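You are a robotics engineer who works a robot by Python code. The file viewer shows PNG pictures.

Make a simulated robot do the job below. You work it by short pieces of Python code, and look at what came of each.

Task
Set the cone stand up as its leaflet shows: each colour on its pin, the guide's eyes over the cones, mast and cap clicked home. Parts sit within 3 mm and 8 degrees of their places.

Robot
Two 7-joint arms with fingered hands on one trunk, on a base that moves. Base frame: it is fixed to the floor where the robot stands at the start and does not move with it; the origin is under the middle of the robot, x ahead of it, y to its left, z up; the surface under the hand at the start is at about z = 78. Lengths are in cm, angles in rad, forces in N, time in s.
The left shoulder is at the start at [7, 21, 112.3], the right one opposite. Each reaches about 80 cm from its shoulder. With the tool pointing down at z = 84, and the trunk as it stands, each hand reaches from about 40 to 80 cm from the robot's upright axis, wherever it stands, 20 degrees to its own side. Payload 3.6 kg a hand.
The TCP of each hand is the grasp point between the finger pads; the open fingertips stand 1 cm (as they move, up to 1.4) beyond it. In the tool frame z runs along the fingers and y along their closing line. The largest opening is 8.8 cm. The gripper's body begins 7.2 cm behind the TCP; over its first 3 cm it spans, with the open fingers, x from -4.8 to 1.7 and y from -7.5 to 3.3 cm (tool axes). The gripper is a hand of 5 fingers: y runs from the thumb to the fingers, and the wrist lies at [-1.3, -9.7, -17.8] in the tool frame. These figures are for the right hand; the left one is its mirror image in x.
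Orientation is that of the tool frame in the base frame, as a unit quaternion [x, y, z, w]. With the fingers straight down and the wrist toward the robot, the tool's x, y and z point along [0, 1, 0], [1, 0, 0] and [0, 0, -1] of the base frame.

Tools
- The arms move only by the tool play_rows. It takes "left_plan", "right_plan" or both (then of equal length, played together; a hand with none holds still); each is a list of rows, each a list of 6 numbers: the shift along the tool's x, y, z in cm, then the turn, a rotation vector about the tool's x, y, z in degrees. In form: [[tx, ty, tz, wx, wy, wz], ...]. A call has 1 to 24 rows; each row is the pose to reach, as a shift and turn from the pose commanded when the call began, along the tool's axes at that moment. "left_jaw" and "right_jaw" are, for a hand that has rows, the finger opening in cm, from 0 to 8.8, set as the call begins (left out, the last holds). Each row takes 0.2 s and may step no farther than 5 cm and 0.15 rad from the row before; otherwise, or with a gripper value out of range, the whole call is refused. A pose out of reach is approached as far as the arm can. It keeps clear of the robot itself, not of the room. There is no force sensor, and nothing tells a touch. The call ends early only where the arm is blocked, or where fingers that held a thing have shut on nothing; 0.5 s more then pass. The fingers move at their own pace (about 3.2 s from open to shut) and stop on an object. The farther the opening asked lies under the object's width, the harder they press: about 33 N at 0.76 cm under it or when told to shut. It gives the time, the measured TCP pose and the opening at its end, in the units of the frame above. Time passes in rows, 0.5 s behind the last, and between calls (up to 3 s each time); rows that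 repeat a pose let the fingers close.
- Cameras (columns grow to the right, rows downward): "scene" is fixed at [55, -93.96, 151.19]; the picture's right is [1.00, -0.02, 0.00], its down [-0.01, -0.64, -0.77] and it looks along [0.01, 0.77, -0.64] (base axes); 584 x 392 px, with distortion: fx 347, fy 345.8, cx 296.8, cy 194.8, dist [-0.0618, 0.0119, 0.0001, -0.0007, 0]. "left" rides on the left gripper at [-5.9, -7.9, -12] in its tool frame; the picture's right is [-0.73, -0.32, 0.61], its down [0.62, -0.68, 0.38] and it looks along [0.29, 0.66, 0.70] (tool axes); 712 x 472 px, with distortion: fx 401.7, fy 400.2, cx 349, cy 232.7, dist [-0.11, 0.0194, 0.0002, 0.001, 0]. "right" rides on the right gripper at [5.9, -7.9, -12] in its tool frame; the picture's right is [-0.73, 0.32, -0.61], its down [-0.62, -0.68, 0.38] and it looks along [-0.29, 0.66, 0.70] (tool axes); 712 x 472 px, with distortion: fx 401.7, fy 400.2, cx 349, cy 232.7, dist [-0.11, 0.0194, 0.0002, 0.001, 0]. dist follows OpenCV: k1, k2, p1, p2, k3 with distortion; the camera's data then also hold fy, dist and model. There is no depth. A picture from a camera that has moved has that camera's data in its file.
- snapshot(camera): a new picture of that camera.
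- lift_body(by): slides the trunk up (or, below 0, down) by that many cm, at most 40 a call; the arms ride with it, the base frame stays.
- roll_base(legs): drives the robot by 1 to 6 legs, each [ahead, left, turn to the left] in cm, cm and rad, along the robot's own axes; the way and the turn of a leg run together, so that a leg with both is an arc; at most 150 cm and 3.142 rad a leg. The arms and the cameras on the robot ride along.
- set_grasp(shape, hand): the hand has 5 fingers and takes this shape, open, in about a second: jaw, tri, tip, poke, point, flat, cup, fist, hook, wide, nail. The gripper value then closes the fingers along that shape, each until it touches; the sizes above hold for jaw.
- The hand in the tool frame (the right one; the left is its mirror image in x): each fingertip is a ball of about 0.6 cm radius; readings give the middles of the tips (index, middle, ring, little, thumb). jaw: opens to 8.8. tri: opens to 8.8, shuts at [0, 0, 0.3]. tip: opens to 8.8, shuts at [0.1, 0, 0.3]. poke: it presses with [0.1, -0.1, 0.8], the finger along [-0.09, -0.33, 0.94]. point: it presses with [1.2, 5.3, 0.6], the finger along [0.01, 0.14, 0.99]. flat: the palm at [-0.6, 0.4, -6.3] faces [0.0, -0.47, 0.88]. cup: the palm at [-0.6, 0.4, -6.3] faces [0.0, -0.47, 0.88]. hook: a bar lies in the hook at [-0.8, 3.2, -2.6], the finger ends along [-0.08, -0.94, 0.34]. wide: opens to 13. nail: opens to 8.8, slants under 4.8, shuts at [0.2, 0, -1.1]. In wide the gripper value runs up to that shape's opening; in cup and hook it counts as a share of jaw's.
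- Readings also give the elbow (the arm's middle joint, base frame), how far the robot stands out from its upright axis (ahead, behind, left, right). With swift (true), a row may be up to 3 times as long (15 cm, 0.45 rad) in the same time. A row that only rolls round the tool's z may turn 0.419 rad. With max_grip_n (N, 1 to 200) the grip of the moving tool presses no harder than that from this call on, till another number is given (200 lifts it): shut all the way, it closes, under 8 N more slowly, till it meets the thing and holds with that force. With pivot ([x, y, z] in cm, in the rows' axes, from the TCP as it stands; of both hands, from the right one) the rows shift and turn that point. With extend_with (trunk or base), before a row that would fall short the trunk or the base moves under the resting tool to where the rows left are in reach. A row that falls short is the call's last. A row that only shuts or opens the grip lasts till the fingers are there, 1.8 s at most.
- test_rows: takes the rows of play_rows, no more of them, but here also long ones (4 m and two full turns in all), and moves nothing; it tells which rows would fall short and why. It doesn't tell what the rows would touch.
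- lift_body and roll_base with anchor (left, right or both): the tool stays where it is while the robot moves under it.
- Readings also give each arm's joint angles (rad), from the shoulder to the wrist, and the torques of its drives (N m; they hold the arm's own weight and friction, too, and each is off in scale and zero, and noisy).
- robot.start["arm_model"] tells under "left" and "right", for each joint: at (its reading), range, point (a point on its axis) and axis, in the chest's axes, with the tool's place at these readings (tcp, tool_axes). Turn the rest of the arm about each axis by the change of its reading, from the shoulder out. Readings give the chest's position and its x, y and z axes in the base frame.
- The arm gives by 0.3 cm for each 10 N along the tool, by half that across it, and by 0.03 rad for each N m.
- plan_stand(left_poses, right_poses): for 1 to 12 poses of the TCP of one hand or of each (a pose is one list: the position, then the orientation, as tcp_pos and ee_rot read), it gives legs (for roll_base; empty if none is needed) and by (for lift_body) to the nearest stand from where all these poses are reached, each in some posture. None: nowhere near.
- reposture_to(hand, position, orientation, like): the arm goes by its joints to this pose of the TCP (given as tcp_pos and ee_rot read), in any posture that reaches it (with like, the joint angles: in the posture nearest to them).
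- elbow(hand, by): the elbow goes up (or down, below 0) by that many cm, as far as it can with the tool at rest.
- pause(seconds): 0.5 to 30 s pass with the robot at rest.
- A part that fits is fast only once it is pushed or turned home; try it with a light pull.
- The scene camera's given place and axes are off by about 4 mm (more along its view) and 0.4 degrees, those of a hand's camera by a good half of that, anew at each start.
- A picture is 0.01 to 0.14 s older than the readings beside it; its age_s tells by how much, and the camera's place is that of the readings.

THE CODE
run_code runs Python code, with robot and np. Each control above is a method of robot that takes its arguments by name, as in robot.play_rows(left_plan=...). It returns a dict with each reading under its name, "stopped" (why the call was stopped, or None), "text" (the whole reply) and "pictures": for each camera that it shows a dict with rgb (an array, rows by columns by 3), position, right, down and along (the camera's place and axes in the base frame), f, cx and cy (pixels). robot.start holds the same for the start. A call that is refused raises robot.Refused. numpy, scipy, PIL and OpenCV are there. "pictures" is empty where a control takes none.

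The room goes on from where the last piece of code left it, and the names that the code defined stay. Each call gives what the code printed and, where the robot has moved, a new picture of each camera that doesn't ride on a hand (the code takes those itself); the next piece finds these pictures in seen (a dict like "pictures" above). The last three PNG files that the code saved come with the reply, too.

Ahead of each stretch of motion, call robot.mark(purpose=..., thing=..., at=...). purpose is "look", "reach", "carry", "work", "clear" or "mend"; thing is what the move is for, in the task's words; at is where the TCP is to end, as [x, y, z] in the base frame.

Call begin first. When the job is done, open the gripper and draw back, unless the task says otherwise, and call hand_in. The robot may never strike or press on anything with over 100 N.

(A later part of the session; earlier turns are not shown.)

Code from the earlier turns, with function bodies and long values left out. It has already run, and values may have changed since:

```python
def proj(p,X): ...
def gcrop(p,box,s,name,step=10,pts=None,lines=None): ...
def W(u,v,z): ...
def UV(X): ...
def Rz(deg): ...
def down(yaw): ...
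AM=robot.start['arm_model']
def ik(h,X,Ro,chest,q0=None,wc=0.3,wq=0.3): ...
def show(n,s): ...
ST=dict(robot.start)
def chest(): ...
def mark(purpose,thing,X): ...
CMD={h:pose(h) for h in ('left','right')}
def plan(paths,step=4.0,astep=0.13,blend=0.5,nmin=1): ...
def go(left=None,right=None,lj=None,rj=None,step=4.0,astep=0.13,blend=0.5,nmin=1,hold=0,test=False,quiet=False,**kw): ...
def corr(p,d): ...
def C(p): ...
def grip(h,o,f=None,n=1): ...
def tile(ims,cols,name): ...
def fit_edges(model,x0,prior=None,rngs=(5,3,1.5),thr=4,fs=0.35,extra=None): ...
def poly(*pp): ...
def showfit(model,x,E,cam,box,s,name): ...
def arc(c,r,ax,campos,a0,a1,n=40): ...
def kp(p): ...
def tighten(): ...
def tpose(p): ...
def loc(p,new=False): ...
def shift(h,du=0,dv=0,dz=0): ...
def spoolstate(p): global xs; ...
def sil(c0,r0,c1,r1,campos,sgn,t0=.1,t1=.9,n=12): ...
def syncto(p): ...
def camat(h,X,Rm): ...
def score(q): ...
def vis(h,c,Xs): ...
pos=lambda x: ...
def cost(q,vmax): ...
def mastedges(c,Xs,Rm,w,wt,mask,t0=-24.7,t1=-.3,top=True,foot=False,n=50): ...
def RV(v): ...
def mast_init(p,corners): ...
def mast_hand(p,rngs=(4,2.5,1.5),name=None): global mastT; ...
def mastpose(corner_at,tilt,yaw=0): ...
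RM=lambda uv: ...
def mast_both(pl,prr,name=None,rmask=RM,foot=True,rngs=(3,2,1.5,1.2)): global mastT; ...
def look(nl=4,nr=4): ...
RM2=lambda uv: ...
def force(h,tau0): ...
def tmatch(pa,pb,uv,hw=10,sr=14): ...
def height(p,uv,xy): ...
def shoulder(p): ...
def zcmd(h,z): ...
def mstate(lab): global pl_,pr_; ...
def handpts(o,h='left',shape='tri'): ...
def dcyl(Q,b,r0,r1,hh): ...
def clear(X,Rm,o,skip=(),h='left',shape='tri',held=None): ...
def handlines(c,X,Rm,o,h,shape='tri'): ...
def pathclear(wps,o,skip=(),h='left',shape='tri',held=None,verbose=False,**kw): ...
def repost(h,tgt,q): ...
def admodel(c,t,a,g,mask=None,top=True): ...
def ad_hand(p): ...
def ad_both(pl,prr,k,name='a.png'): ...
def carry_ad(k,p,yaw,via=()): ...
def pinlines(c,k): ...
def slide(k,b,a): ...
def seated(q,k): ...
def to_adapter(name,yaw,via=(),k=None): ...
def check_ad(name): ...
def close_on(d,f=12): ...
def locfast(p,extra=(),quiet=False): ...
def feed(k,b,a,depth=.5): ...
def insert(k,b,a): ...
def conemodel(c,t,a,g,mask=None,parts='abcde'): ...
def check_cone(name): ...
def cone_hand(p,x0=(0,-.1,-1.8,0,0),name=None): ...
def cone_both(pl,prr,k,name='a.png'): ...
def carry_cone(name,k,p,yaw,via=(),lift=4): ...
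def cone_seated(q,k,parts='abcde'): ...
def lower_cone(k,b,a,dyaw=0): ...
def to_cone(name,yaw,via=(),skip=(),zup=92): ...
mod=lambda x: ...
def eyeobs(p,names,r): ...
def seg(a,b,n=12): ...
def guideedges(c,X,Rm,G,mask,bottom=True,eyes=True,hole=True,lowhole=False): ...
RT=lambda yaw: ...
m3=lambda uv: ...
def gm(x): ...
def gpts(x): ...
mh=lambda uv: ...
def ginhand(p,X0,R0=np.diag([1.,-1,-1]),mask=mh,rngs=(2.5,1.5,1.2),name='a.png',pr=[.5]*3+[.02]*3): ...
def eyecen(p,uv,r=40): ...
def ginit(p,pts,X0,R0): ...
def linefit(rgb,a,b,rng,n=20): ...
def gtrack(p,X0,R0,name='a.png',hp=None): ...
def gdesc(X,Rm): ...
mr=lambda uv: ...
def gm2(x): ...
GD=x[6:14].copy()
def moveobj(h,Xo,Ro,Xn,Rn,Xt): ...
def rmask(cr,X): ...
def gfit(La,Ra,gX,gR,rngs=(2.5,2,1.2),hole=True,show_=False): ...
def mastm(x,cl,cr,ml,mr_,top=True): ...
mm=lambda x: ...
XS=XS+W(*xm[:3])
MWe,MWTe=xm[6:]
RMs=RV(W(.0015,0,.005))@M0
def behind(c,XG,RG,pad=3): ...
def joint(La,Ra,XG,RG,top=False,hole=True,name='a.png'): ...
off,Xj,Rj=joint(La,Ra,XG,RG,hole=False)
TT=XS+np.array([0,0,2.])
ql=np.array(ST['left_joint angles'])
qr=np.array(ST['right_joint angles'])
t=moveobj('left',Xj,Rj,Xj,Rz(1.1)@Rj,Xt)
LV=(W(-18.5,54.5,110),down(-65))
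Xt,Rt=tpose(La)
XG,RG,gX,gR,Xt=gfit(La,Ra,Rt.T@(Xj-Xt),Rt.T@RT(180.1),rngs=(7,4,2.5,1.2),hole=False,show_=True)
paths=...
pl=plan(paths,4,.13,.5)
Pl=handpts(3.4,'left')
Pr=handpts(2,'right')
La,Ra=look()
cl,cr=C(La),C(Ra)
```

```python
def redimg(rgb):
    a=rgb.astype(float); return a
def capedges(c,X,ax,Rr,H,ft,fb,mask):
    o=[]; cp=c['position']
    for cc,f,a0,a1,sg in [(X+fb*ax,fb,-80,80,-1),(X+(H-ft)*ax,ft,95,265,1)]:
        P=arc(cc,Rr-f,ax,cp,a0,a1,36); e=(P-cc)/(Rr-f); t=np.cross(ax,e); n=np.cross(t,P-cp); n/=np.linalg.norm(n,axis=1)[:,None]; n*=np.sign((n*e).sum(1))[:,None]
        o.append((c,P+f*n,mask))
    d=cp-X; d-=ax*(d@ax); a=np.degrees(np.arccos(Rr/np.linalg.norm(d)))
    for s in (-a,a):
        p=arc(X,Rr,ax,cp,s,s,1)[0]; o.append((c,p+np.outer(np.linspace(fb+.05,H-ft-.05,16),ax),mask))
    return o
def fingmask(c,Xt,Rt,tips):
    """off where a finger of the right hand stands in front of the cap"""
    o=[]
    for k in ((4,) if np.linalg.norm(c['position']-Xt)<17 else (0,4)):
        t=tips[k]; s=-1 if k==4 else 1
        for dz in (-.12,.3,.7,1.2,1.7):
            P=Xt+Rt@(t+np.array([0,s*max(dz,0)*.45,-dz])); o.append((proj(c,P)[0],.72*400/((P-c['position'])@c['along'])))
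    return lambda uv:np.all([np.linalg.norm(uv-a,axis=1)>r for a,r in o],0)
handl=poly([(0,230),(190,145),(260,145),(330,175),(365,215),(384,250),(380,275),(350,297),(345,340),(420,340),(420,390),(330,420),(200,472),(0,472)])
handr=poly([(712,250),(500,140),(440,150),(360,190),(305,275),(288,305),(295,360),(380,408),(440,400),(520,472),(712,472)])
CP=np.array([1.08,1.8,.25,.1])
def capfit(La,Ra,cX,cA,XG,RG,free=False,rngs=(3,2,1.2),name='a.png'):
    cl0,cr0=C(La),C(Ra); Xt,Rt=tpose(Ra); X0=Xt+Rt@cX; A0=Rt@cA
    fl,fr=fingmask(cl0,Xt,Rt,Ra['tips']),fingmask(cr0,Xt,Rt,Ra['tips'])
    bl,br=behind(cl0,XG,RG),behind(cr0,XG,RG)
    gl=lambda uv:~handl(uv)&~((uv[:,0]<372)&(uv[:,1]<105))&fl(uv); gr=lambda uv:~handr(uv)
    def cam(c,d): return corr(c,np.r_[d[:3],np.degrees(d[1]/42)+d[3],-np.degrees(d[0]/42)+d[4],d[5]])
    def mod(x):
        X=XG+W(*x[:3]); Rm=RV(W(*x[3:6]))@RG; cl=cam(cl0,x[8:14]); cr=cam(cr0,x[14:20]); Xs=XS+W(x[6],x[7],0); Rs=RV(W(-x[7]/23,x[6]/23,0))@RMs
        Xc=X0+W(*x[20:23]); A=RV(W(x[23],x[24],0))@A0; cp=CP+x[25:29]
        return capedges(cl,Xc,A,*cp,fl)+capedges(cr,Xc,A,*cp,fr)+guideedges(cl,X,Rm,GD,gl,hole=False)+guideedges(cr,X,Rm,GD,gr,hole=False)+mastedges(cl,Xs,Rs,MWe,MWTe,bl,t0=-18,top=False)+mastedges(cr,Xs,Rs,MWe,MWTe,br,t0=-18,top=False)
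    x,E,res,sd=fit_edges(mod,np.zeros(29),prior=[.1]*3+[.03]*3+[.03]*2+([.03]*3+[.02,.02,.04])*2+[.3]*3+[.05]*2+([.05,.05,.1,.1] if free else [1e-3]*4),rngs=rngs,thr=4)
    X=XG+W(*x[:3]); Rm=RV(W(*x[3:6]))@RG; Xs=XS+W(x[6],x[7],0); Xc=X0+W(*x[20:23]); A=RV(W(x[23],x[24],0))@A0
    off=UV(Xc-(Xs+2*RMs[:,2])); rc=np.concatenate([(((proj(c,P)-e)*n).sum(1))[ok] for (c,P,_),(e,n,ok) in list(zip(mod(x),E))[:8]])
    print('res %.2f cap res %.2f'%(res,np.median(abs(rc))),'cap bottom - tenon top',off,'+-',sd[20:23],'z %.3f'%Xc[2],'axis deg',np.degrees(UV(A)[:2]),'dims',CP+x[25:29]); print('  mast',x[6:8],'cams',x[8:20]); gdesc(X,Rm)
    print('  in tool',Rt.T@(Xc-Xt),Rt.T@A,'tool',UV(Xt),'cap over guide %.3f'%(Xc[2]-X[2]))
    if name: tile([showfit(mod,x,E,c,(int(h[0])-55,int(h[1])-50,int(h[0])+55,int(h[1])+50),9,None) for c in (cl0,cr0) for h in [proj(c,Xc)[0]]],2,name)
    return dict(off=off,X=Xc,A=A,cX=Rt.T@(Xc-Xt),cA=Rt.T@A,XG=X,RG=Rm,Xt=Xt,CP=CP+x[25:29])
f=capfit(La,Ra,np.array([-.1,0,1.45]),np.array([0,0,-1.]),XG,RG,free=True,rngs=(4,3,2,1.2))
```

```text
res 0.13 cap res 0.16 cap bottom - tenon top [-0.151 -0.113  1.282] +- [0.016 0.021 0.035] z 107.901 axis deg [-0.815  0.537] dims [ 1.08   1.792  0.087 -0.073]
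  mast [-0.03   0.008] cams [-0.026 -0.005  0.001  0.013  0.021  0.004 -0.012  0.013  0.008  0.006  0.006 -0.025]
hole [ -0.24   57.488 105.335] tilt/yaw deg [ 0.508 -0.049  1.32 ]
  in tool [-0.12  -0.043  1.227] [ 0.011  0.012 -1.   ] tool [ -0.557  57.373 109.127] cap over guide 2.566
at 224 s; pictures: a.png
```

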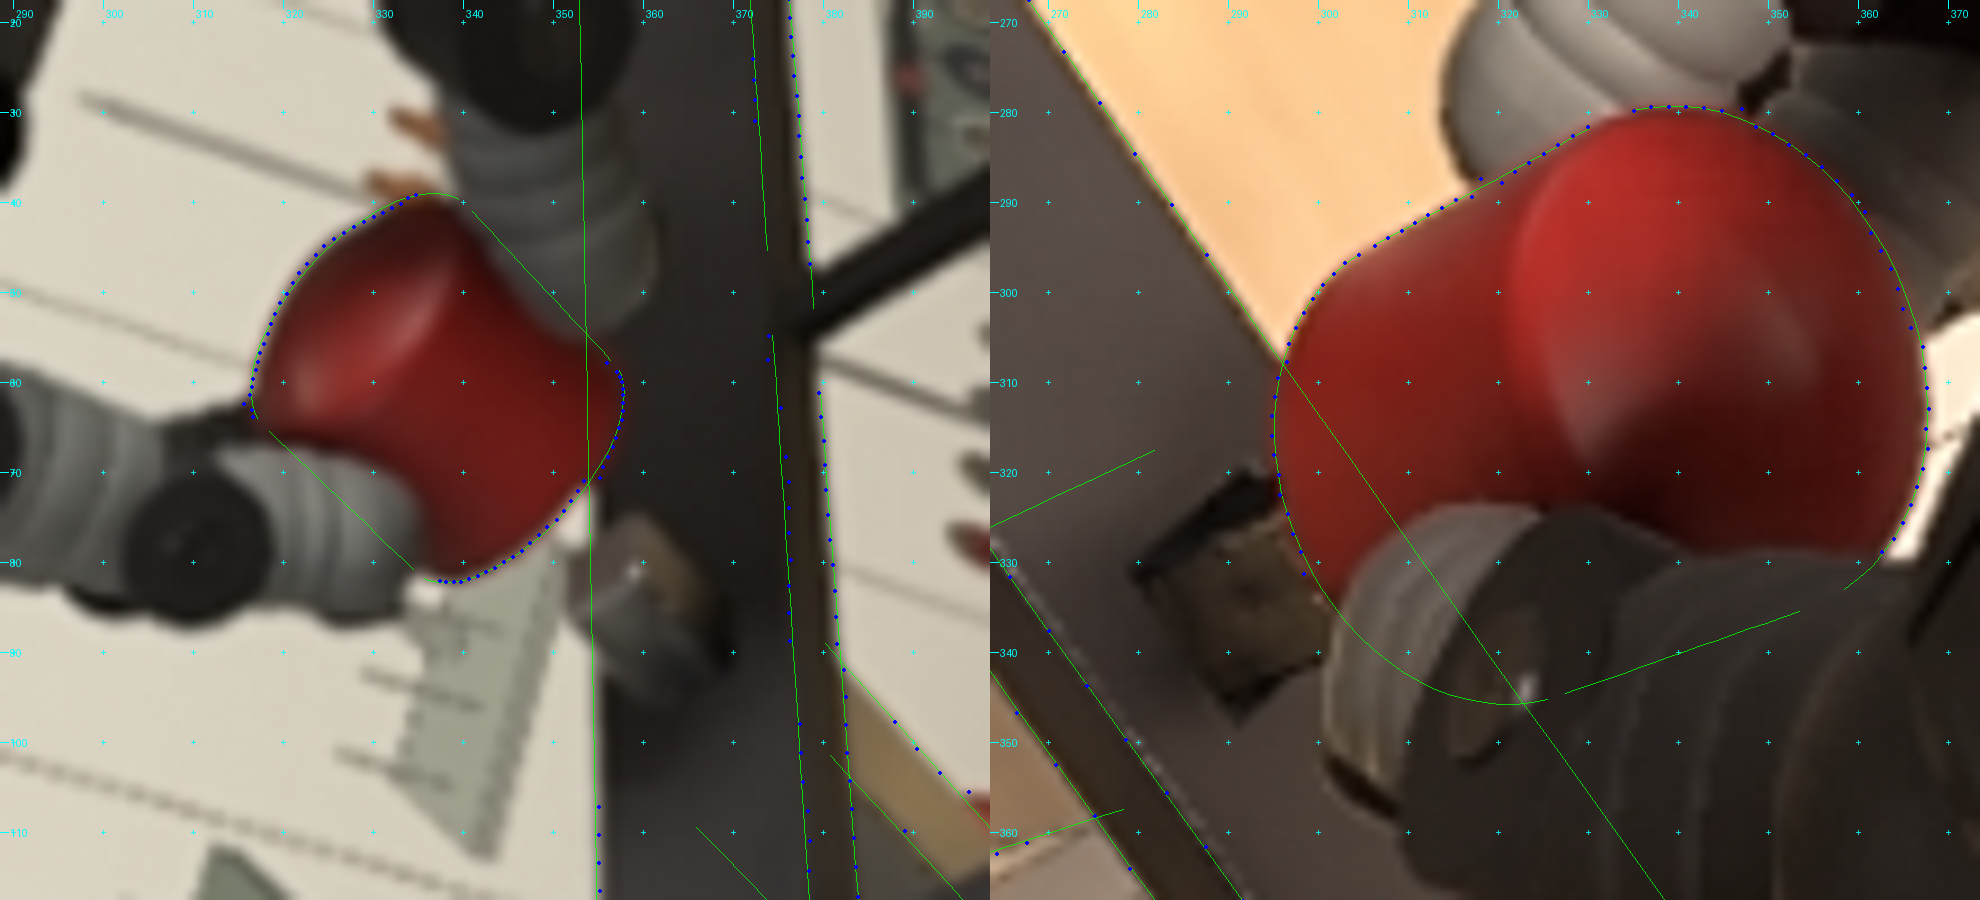

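```python
CP=np.array([1.085,1.83,.1,.02])
f=capfit(La,Ra,f['cX'],f['cA'],f['XG'],f['RG'],rngs=(2,1.2),name=None)
def bright(c,g=.55):
    q=dict(c); q['rgb']=(255*(c['rgb']/255.)**g).astype(np.uint8); return q
def tenonlines(c,Xs,z0=.72):
    a=.385; Wd=lambda P:Xs+np.array(P)@RMs.T
    L=[Wd([(a,a,2),(a,-a,2),(-a,-a,2),(-a,a,2),(a,a,2)])]+[Wd([(s*a,t*a,z0),(s*a,t*a,2)]) for s,t in [(1,-1),(-1,-1),(-1,1)]]
    return [proj(c,l) for l in L]
hl=lambda c:[proj(c,f['XG']+np.array([(1,1,0),(1,-1,0),(-1,-1,0),(-1,1,0),(1,1,0)])*.45@f['RG'].T)]
tile([gcrop(bright(cl),(340,65,390,110),16,None),gcrop(bright(cl),(340,65,390,110),16,None,lines=tenonlines(cl,XS)+hl(cl)),gcrop(bright(cr),(265,310,315,355),16,None),gcrop(bright(cr),(265,310,315,355),16,None,lines=tenonlines(cr,XS)+hl(cr))],2,'a.png')
tile([gcrop(c,b,9,None,lines=[proj(c,X) for _,X,_ in mastedges(c,XS,RMs,MWe,MWTe,None,top=False)]) for c,b in [(cl,(370,80,475,200)),(cr,(165,310,275,420))]],2,'b.png')
```

```text
res 0.16 cap res 0.20 cap bottom - tenon top [-0.152 -0.126  1.25 ] +- [0.015 0.019 0.019] z 107.869 axis deg [-0.691  0.896] dims [1.085 1.83  0.1   0.02 ]
  mast [-0.03   0.005] cams [-0.024 -0.007  0.001  0.019  0.016  0.003 -0.012  0.011  0.012  0.005  0.004 -0.032]
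hole [ -0.239  57.489 105.337] tilt/yaw deg [ 0.493 -0.05   1.324]
  in tool [-0.112 -0.058  1.258] [ 0.006  0.017 -1.   ] tool [ -0.557  57.373 109.127] cap over guide 2.532
at 224 s; pictures: a.png, b.png
```

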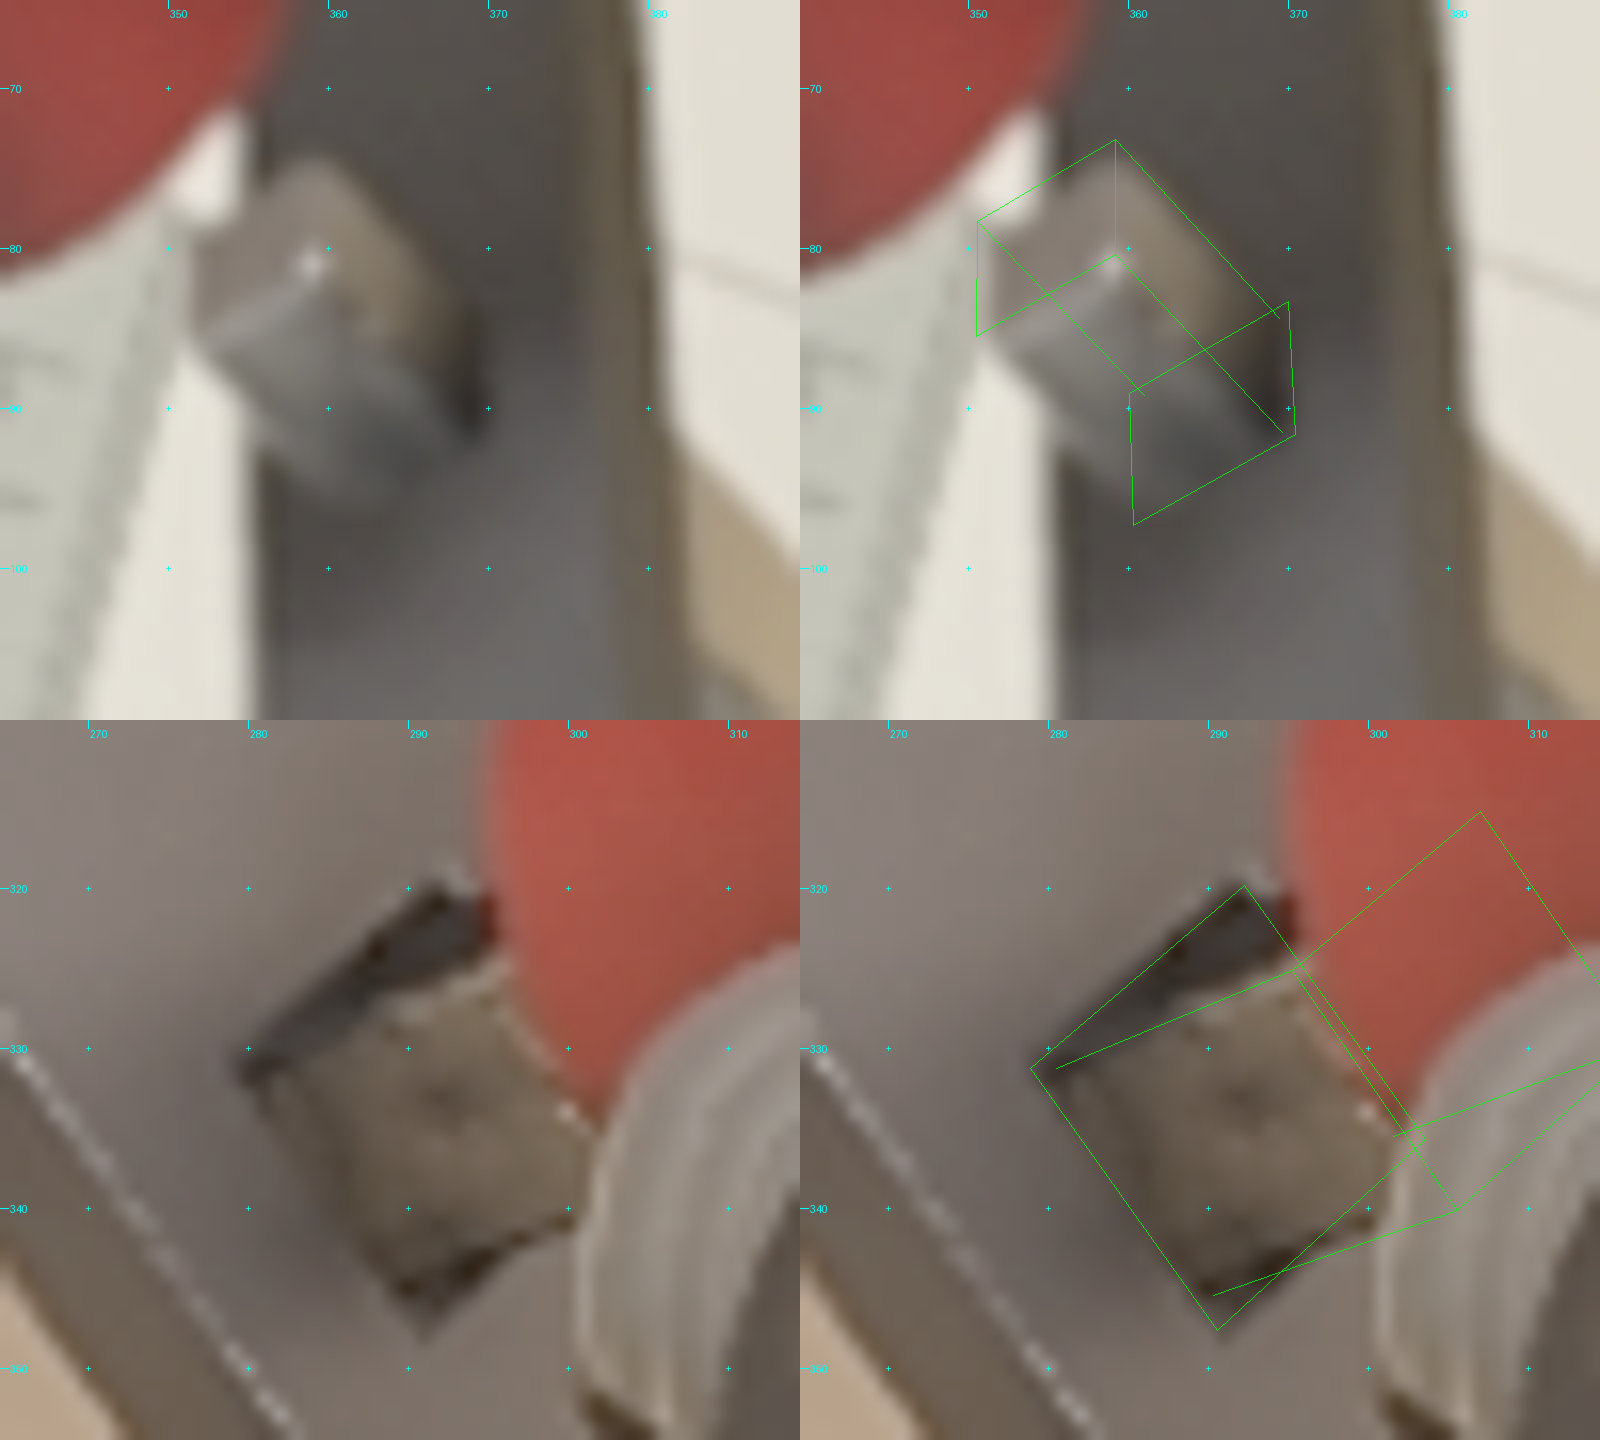

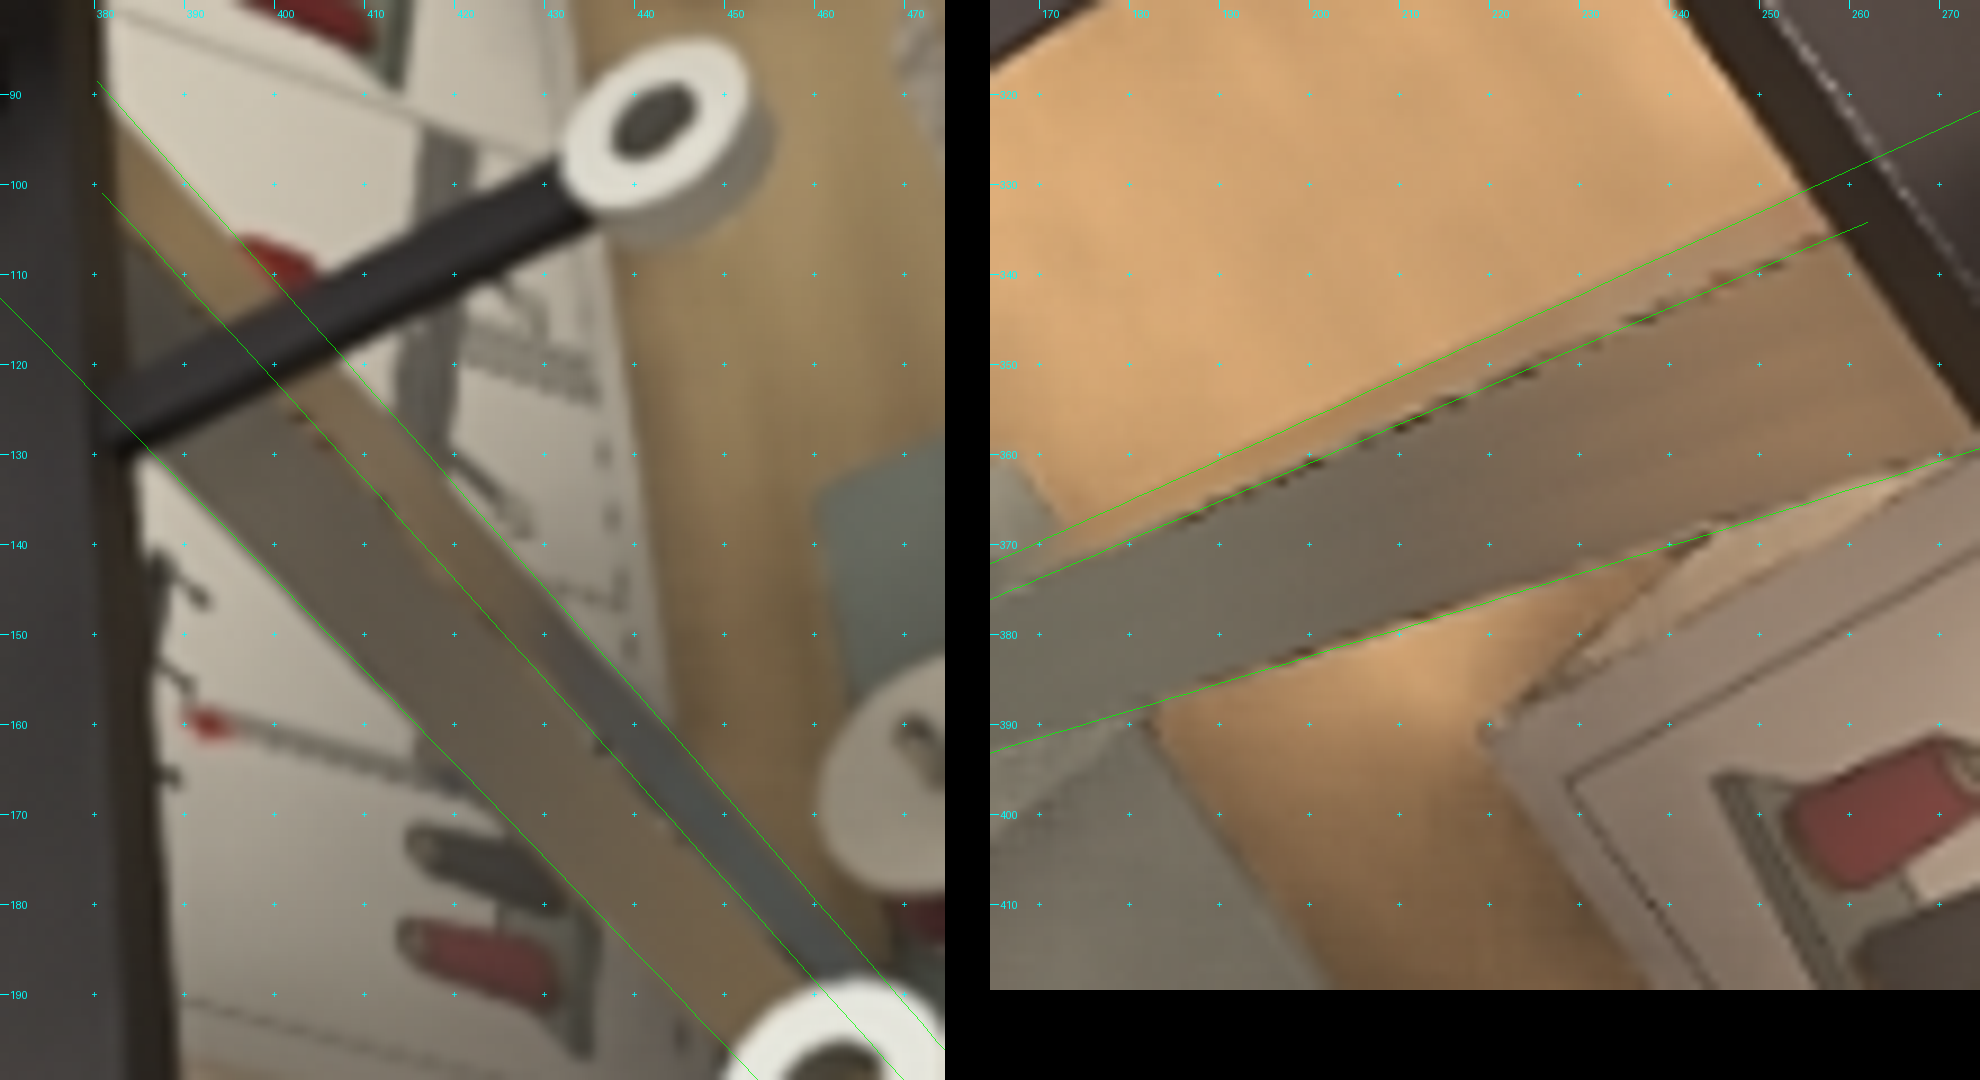

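```python
def capmove(f,dz,lat=1.,tilt=1.):
    D=RV(np.cross(f['A'],RMs[:,2])*tilt)
    return moveobj('right',f['X'],np.eye(3),f['X']+W(-f['off'][0]*lat,-f['off'][1]*lat,dz),D,f['Xt'])
go(right=[capmove(f,.22-f['off'][2],tilt=.8)],step=.5)
tau_c=np.array(ST['right_joint torques'])
La,Ra=look()
f=capfit(La,Ra,f['cX'],f['cA'],f['XG'],f['RG'],rngs=(3,2,1.2))
```

```text
t 225.2 stopped None chest [ -8.33    2.163 123.02 ]
right uvz [ -0.33   57.561 108.08 ] open 1.58 q [ 1.88  0.67 -1.86  1.85 -1.9   0.97 -2.19] elb [ 30.  34. 130.]
  right meas-cmd [-0.246 -0.029 -0.091] deg [-0.219 -0.308 -0.009]
left n 39 [ 0.086 -0.187  0.196  0.005 -0.039  0.042] res 0.12
right n 46 [-0.064 -0.054  0.09  -0.003 -0.071 -0.073] res 0.13
res 0.15 cap res 0.18 cap bottom - tenon top [-0.004  0.042  0.257] +- [0.015 0.021 0.022] z 106.876 axis deg [-0.62   0.745] dims [1.086 1.83  0.1   0.02 ]
  mast [-0.03  -0.015] cams [-0.034 -0.     0.004  0.041  0.015 -0.026 -0.011  0.02   0.013  0.     0.006 -0.019]
hole [ -0.236  57.486 105.343] tilt/yaw deg [ 0.415 -0.07   1.314]
  in tool [-0.117 -0.07   1.266] [ 0.005  0.026 -1.   ] tool [ -0.413  57.515 108.143] cap over guide 1.533
at 225 s; pictures: scene, a.png
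```

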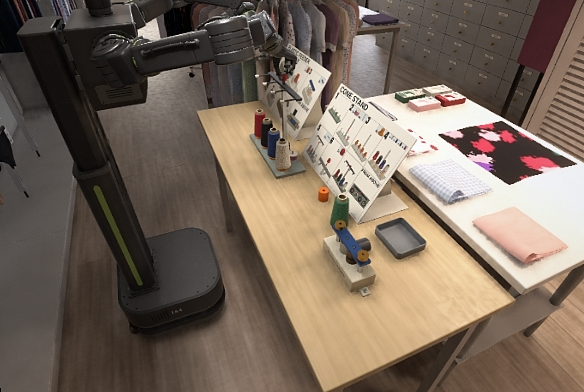

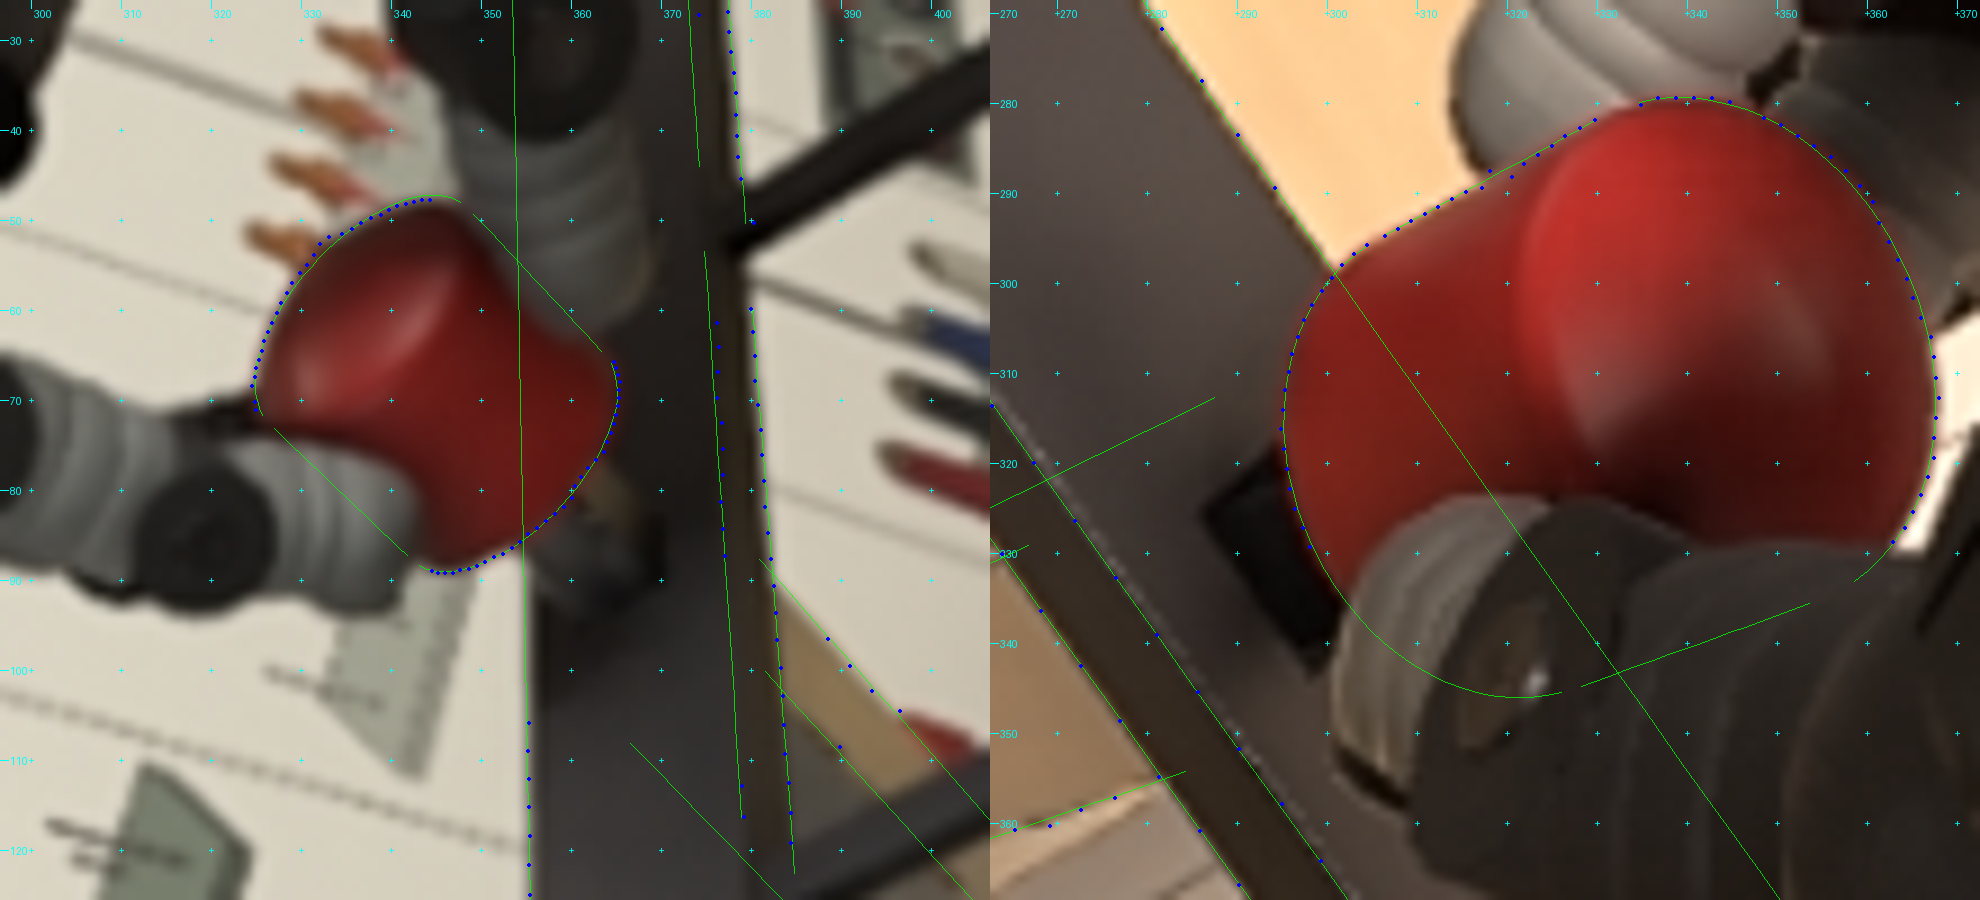

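```python
LOG=[]
def log():
    LOG.append((CMD['right'][0][2],f['Xt'][2],f['X'][2],f['X'][2]-f['XG'][2],f['XG'][2],f['cX'][2],*force('right',tau_c)))
    print('cmd z, tool z, cap z, cap-guide, guide z, cap in tool, F'); print(np.array(LOG))
log()
go(right=[shift('right',0,-.03,-.1),shift('right',0,-.03,-.58)],step=.2,blend=.1)
La,Ra=look()
f=capfit(La,Ra,f['cX'],f['cA'],f['XG'],f['RG'],rngs=(3,2,1.2)); log()
```

```text
cmd z, tool z, cap z, cap-guide, guide z, cap in tool, F
[[108.171 108.143 106.876   1.533 105.343   1.266   0.      0.      0.   ]]
t 226.3 stopped None chest [ -8.321   2.16  123.02 ]
right uvz [ -0.288  57.587 107.53 ] open 1.58 q [ 1.87  0.68 -1.87  1.86 -1.92  0.96 -2.18] elb [ 30.  34. 130.]
  right meas-cmd [-0.204  0.027 -0.061] deg [-0.219 -0.147  0.143]
left n 39 [ 0.084 -0.182  0.196  0.005 -0.042  0.043] res 0.13
right n 42 [ 0.009  0.004 -0.068 -0.109  0.082 -0.089] res 0.13
res 0.17 cap res 0.18 cap bottom - tenon top [ 0.012  0.027 -0.325] +- [0.014 0.021 0.025] z 106.294 axis deg [-0.278  0.482] dims [1.086 1.831 0.1   0.02 ]
  mast [-0.024 -0.007] cams [-0.033 -0.006  0.013  0.038  0.027 -0.015 -0.018  0.01   0.031  0.011  0.013 -0.021]
hole [ -0.223  57.487 105.324] tilt/yaw deg [ 0.42  -0.059  1.312]
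  in tool [-0.108 -0.055  1.275] [ 0.003  0.023 -1.   ] tool [ -0.373  57.494 107.569] cap over guide 0.969
cmd z, tool z, cap z, cap-guide, guide z, cap in tool, F
[[108.171 108.143 106.876   1.533 105.343   1.266   0.      0.      0.   ]
 [107.591 107.569 106.294   0.969 105.324   1.275   0.738  -0.609   0.061]]
at 226 s; pictures: scene, a.png
```

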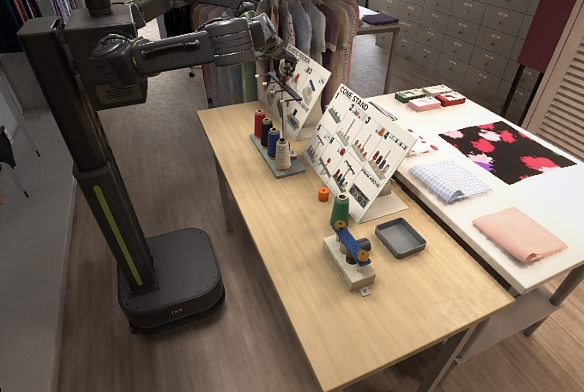

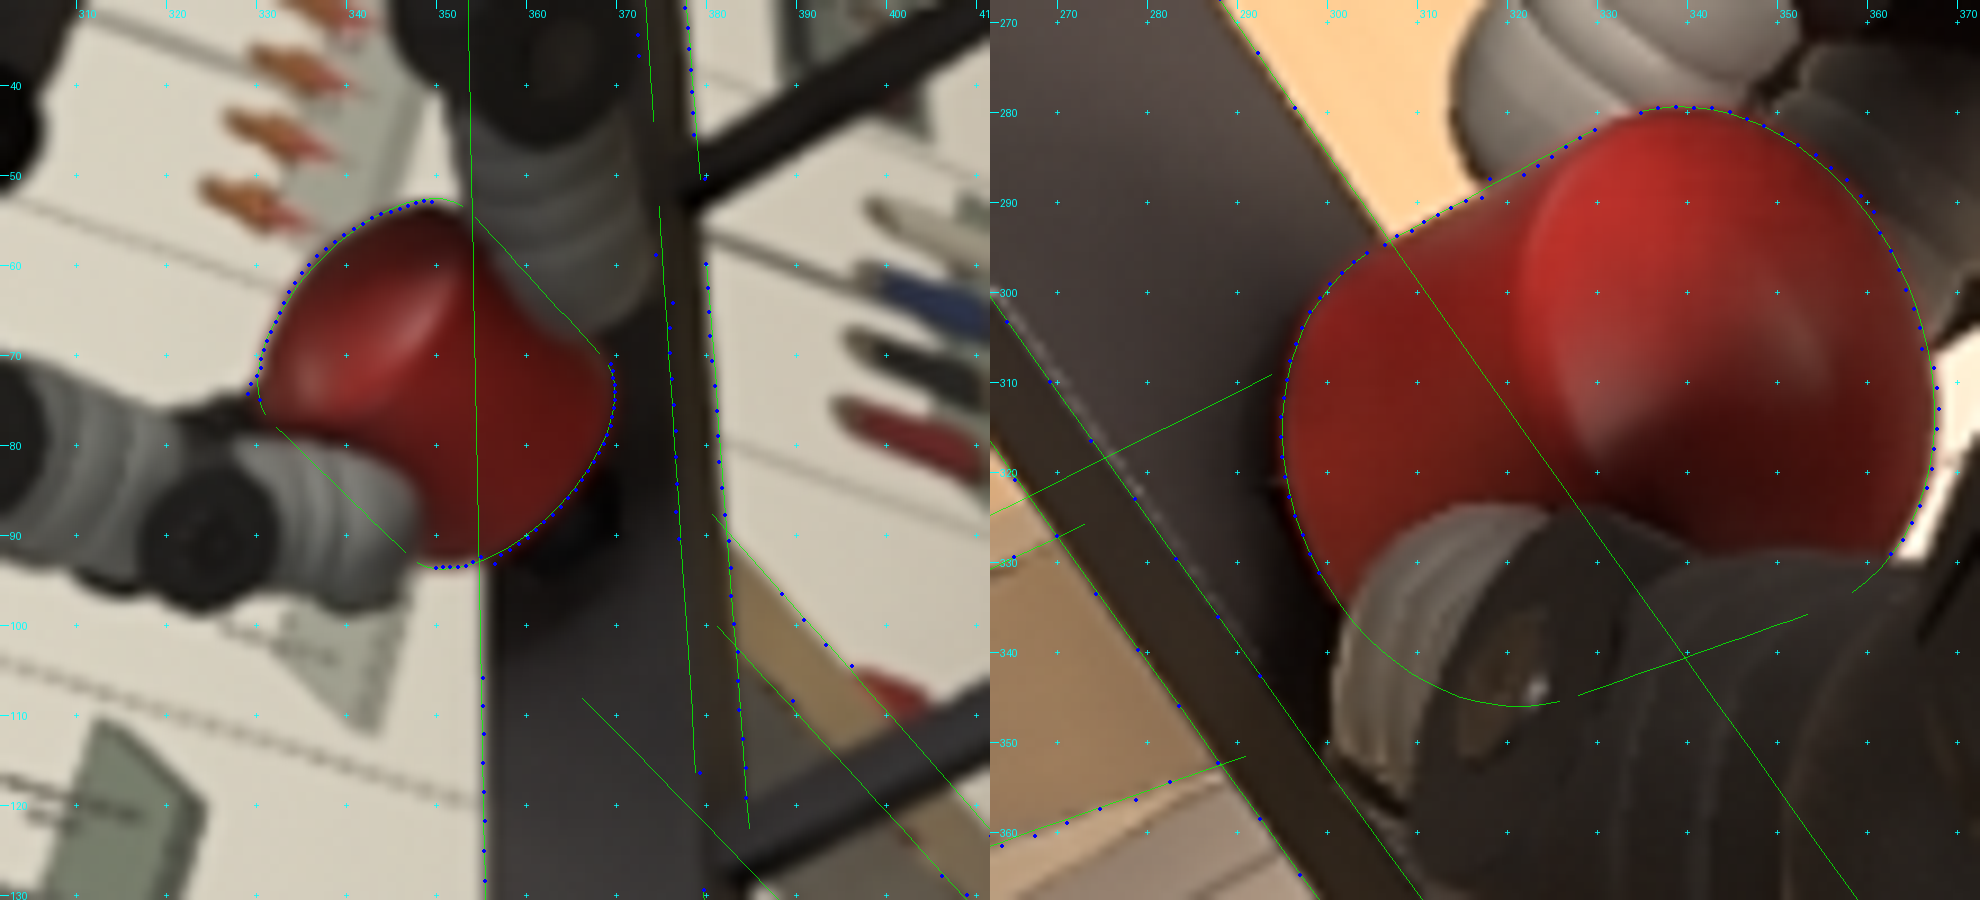

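```python
mark('work','cap',np.r_[TT[:2],106.5])
go(right=[shift('right',-.01,-.02,-.97)],step=.35)
La,Ra=look()
f=capfit(La,Ra,f['cX'],f['cA'],f['XG'],f['RG'],rngs=(3,2,1.2)); log(); Lc0,Rc0=La,Ra
```

```text
t 227.3 stopped None chest [ -8.321   2.106 123.02 ]
right uvz [ -0.338  57.543 106.88 ] open 1.59 q [ 1.85  0.68 -1.87  1.86 -1.94  0.95 -2.17] elb [ 30.  34. 129.]
  right meas-cmd [-0.244  0.002  0.259] deg [-0.057  0.015  0.143]
left n 40 [ 0.058 -0.166  0.218 -0.001 -0.024  0.027] res 0.11
right n 43 [ 0.048  0.065 -0.013  0.     0.027  0.05 ] res 0.15
res 0.16 cap res 0.11 cap bottom - tenon top [ 0.027  0.018 -1.124] +- [0.014 0.02  0.022] z 105.495 axis deg [0.116 0.474] dims [1.086 1.83  0.1   0.02 ]
  mast [-0.038 -0.012] cams [-0.026  0.005  0.017  0.022  0.018  0.005 -0.002  0.016  0.027  0.01   0.011 -0.02 ]
hole [ -0.244  57.494 105.324] tilt/yaw deg [ 0.436 -0.063  1.318]
  in tool [-0.14  -0.026  1.266] [ 0.001  0.024 -1.   ] tool [ -0.384  57.44  106.762] cap over guide 0.171
cmd z, tool z, cap z, cap-guide, guide z, cap in tool, F
[[108.171 108.143 106.876   1.533 105.343   1.266   0.      0.      0.   ]
 [107.591 107.569 106.294   0.969 105.324   1.275   0.738  -0.609   0.061]
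 [106.621 106.762 105.495   0.171 105.324   1.266  -1.452   1.665  -4.148]]
at 227 s; pictures: scene, a.png
```

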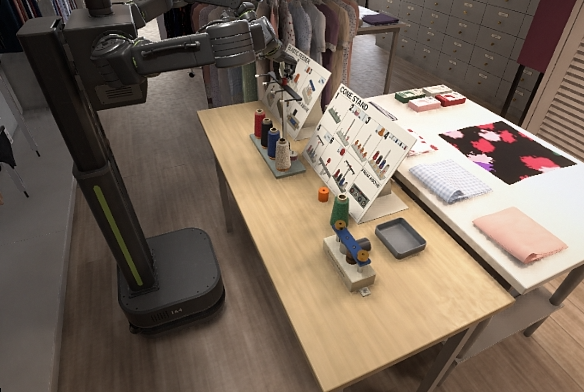

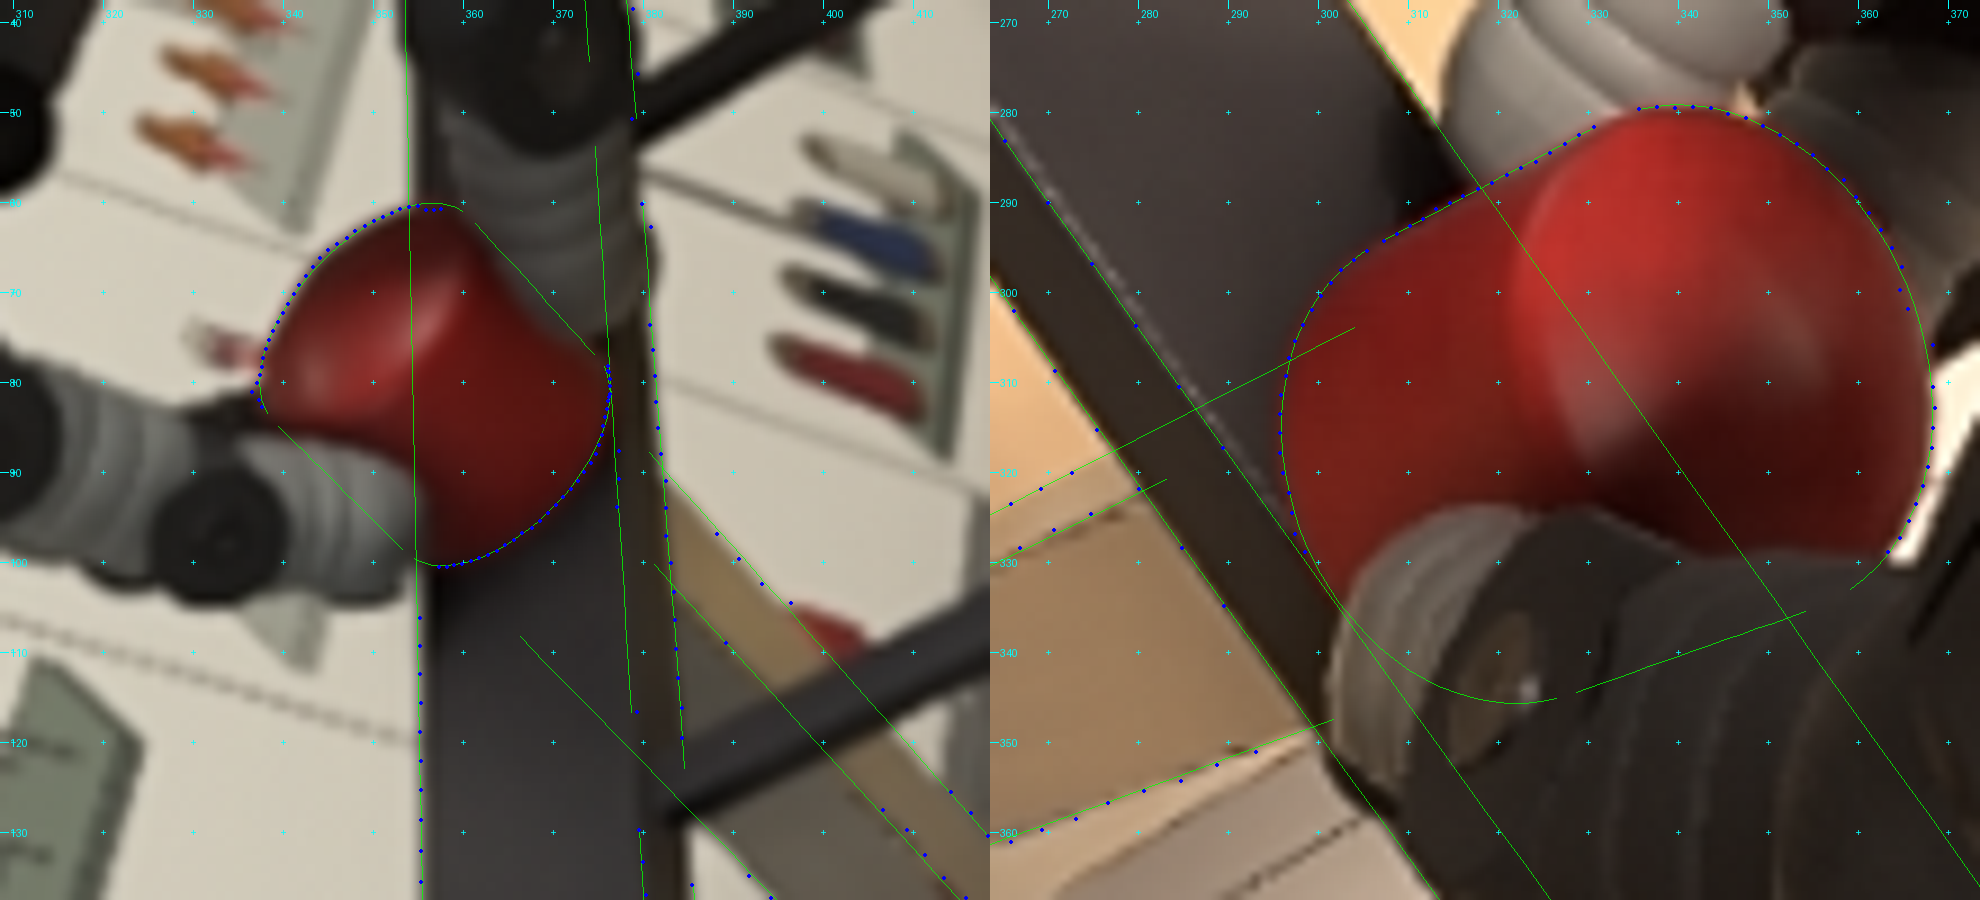

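```python
go(right=[shift('right',-.01,-.01,-.6)],step=.2,max_grip_n=20)
La,Ra=look()
f=capfit(La,Ra,f['cX'],f['cA'],f['XG'],f['RG'],rngs=(3,2,1.2)); log(); Lc1,Rc1=La,Ra; print(ST['right_fingertips'])
```

```text
t 228.2 stopped None chest [ -8.605   2.122 122.92 ]
right uvz [ -0.544  57.539 106.49 ] open 1.54 q [ 1.86  0.67 -1.9   1.86 -1.94  0.92 -2.15] elb [ 30.  34. 130.]
  right meas-cmd [-0.44   0.008  0.469] deg [0.185 0.259 0.144]
left n 39 [ 0.089 -0.169  0.199  0.012 -0.049  0.041] res 0.11
right n 33 [-0.032 -0.052 -0.076  0.071 -0.116  0.03 ] res 0.12
res 0.18 cap res 0.17 cap bottom - tenon top [ 0.016  0.042 -1.233] +- [0.015 0.021 0.021] z 105.386 axis deg [ 0.106 -0.042] dims [1.086 1.83  0.1   0.02 ]
  mast [-0.034 -0.011] cams [-0.039  0.004  0.003  0.018  0.004 -0.01  -0.016  0.033  0.018  0.001  0.004 -0.013]
hole [ -0.243  57.484 105.328] tilt/yaw deg [ 0.468 -0.061  1.316]
  in tool [-0.194 -0.05   1.185] [ 0.004  0.019 -1.   ] tool [ -0.45   57.464 106.573] cap over guide 0.058
cmd z, tool z, cap z, cap-guide, guide z, cap in tool, F
[[108.171 108.143 106.876   1.533 105.343   1.266   0.      0.      0.   ]
 [107.591 107.569 106.294   0.969 105.324   1.275   0.738  -0.609   0.061]
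 [106.621 106.762 105.495   0.171 105.324   1.266  -1.452   1.665  -4.148]
 [106.021 106.573 105.386   0.058 105.328   1.185  -0.383  -0.836 -11.345]]
[[0.63, 1.09, 0.23], [-0.85, 1.28, 0.25], [-2.06, -0.33, -5.49], [-3.12, -0.39, -5.89], [0.02, -1.32, 0.18]]
at 228 s; pictures: scene, a.png
```

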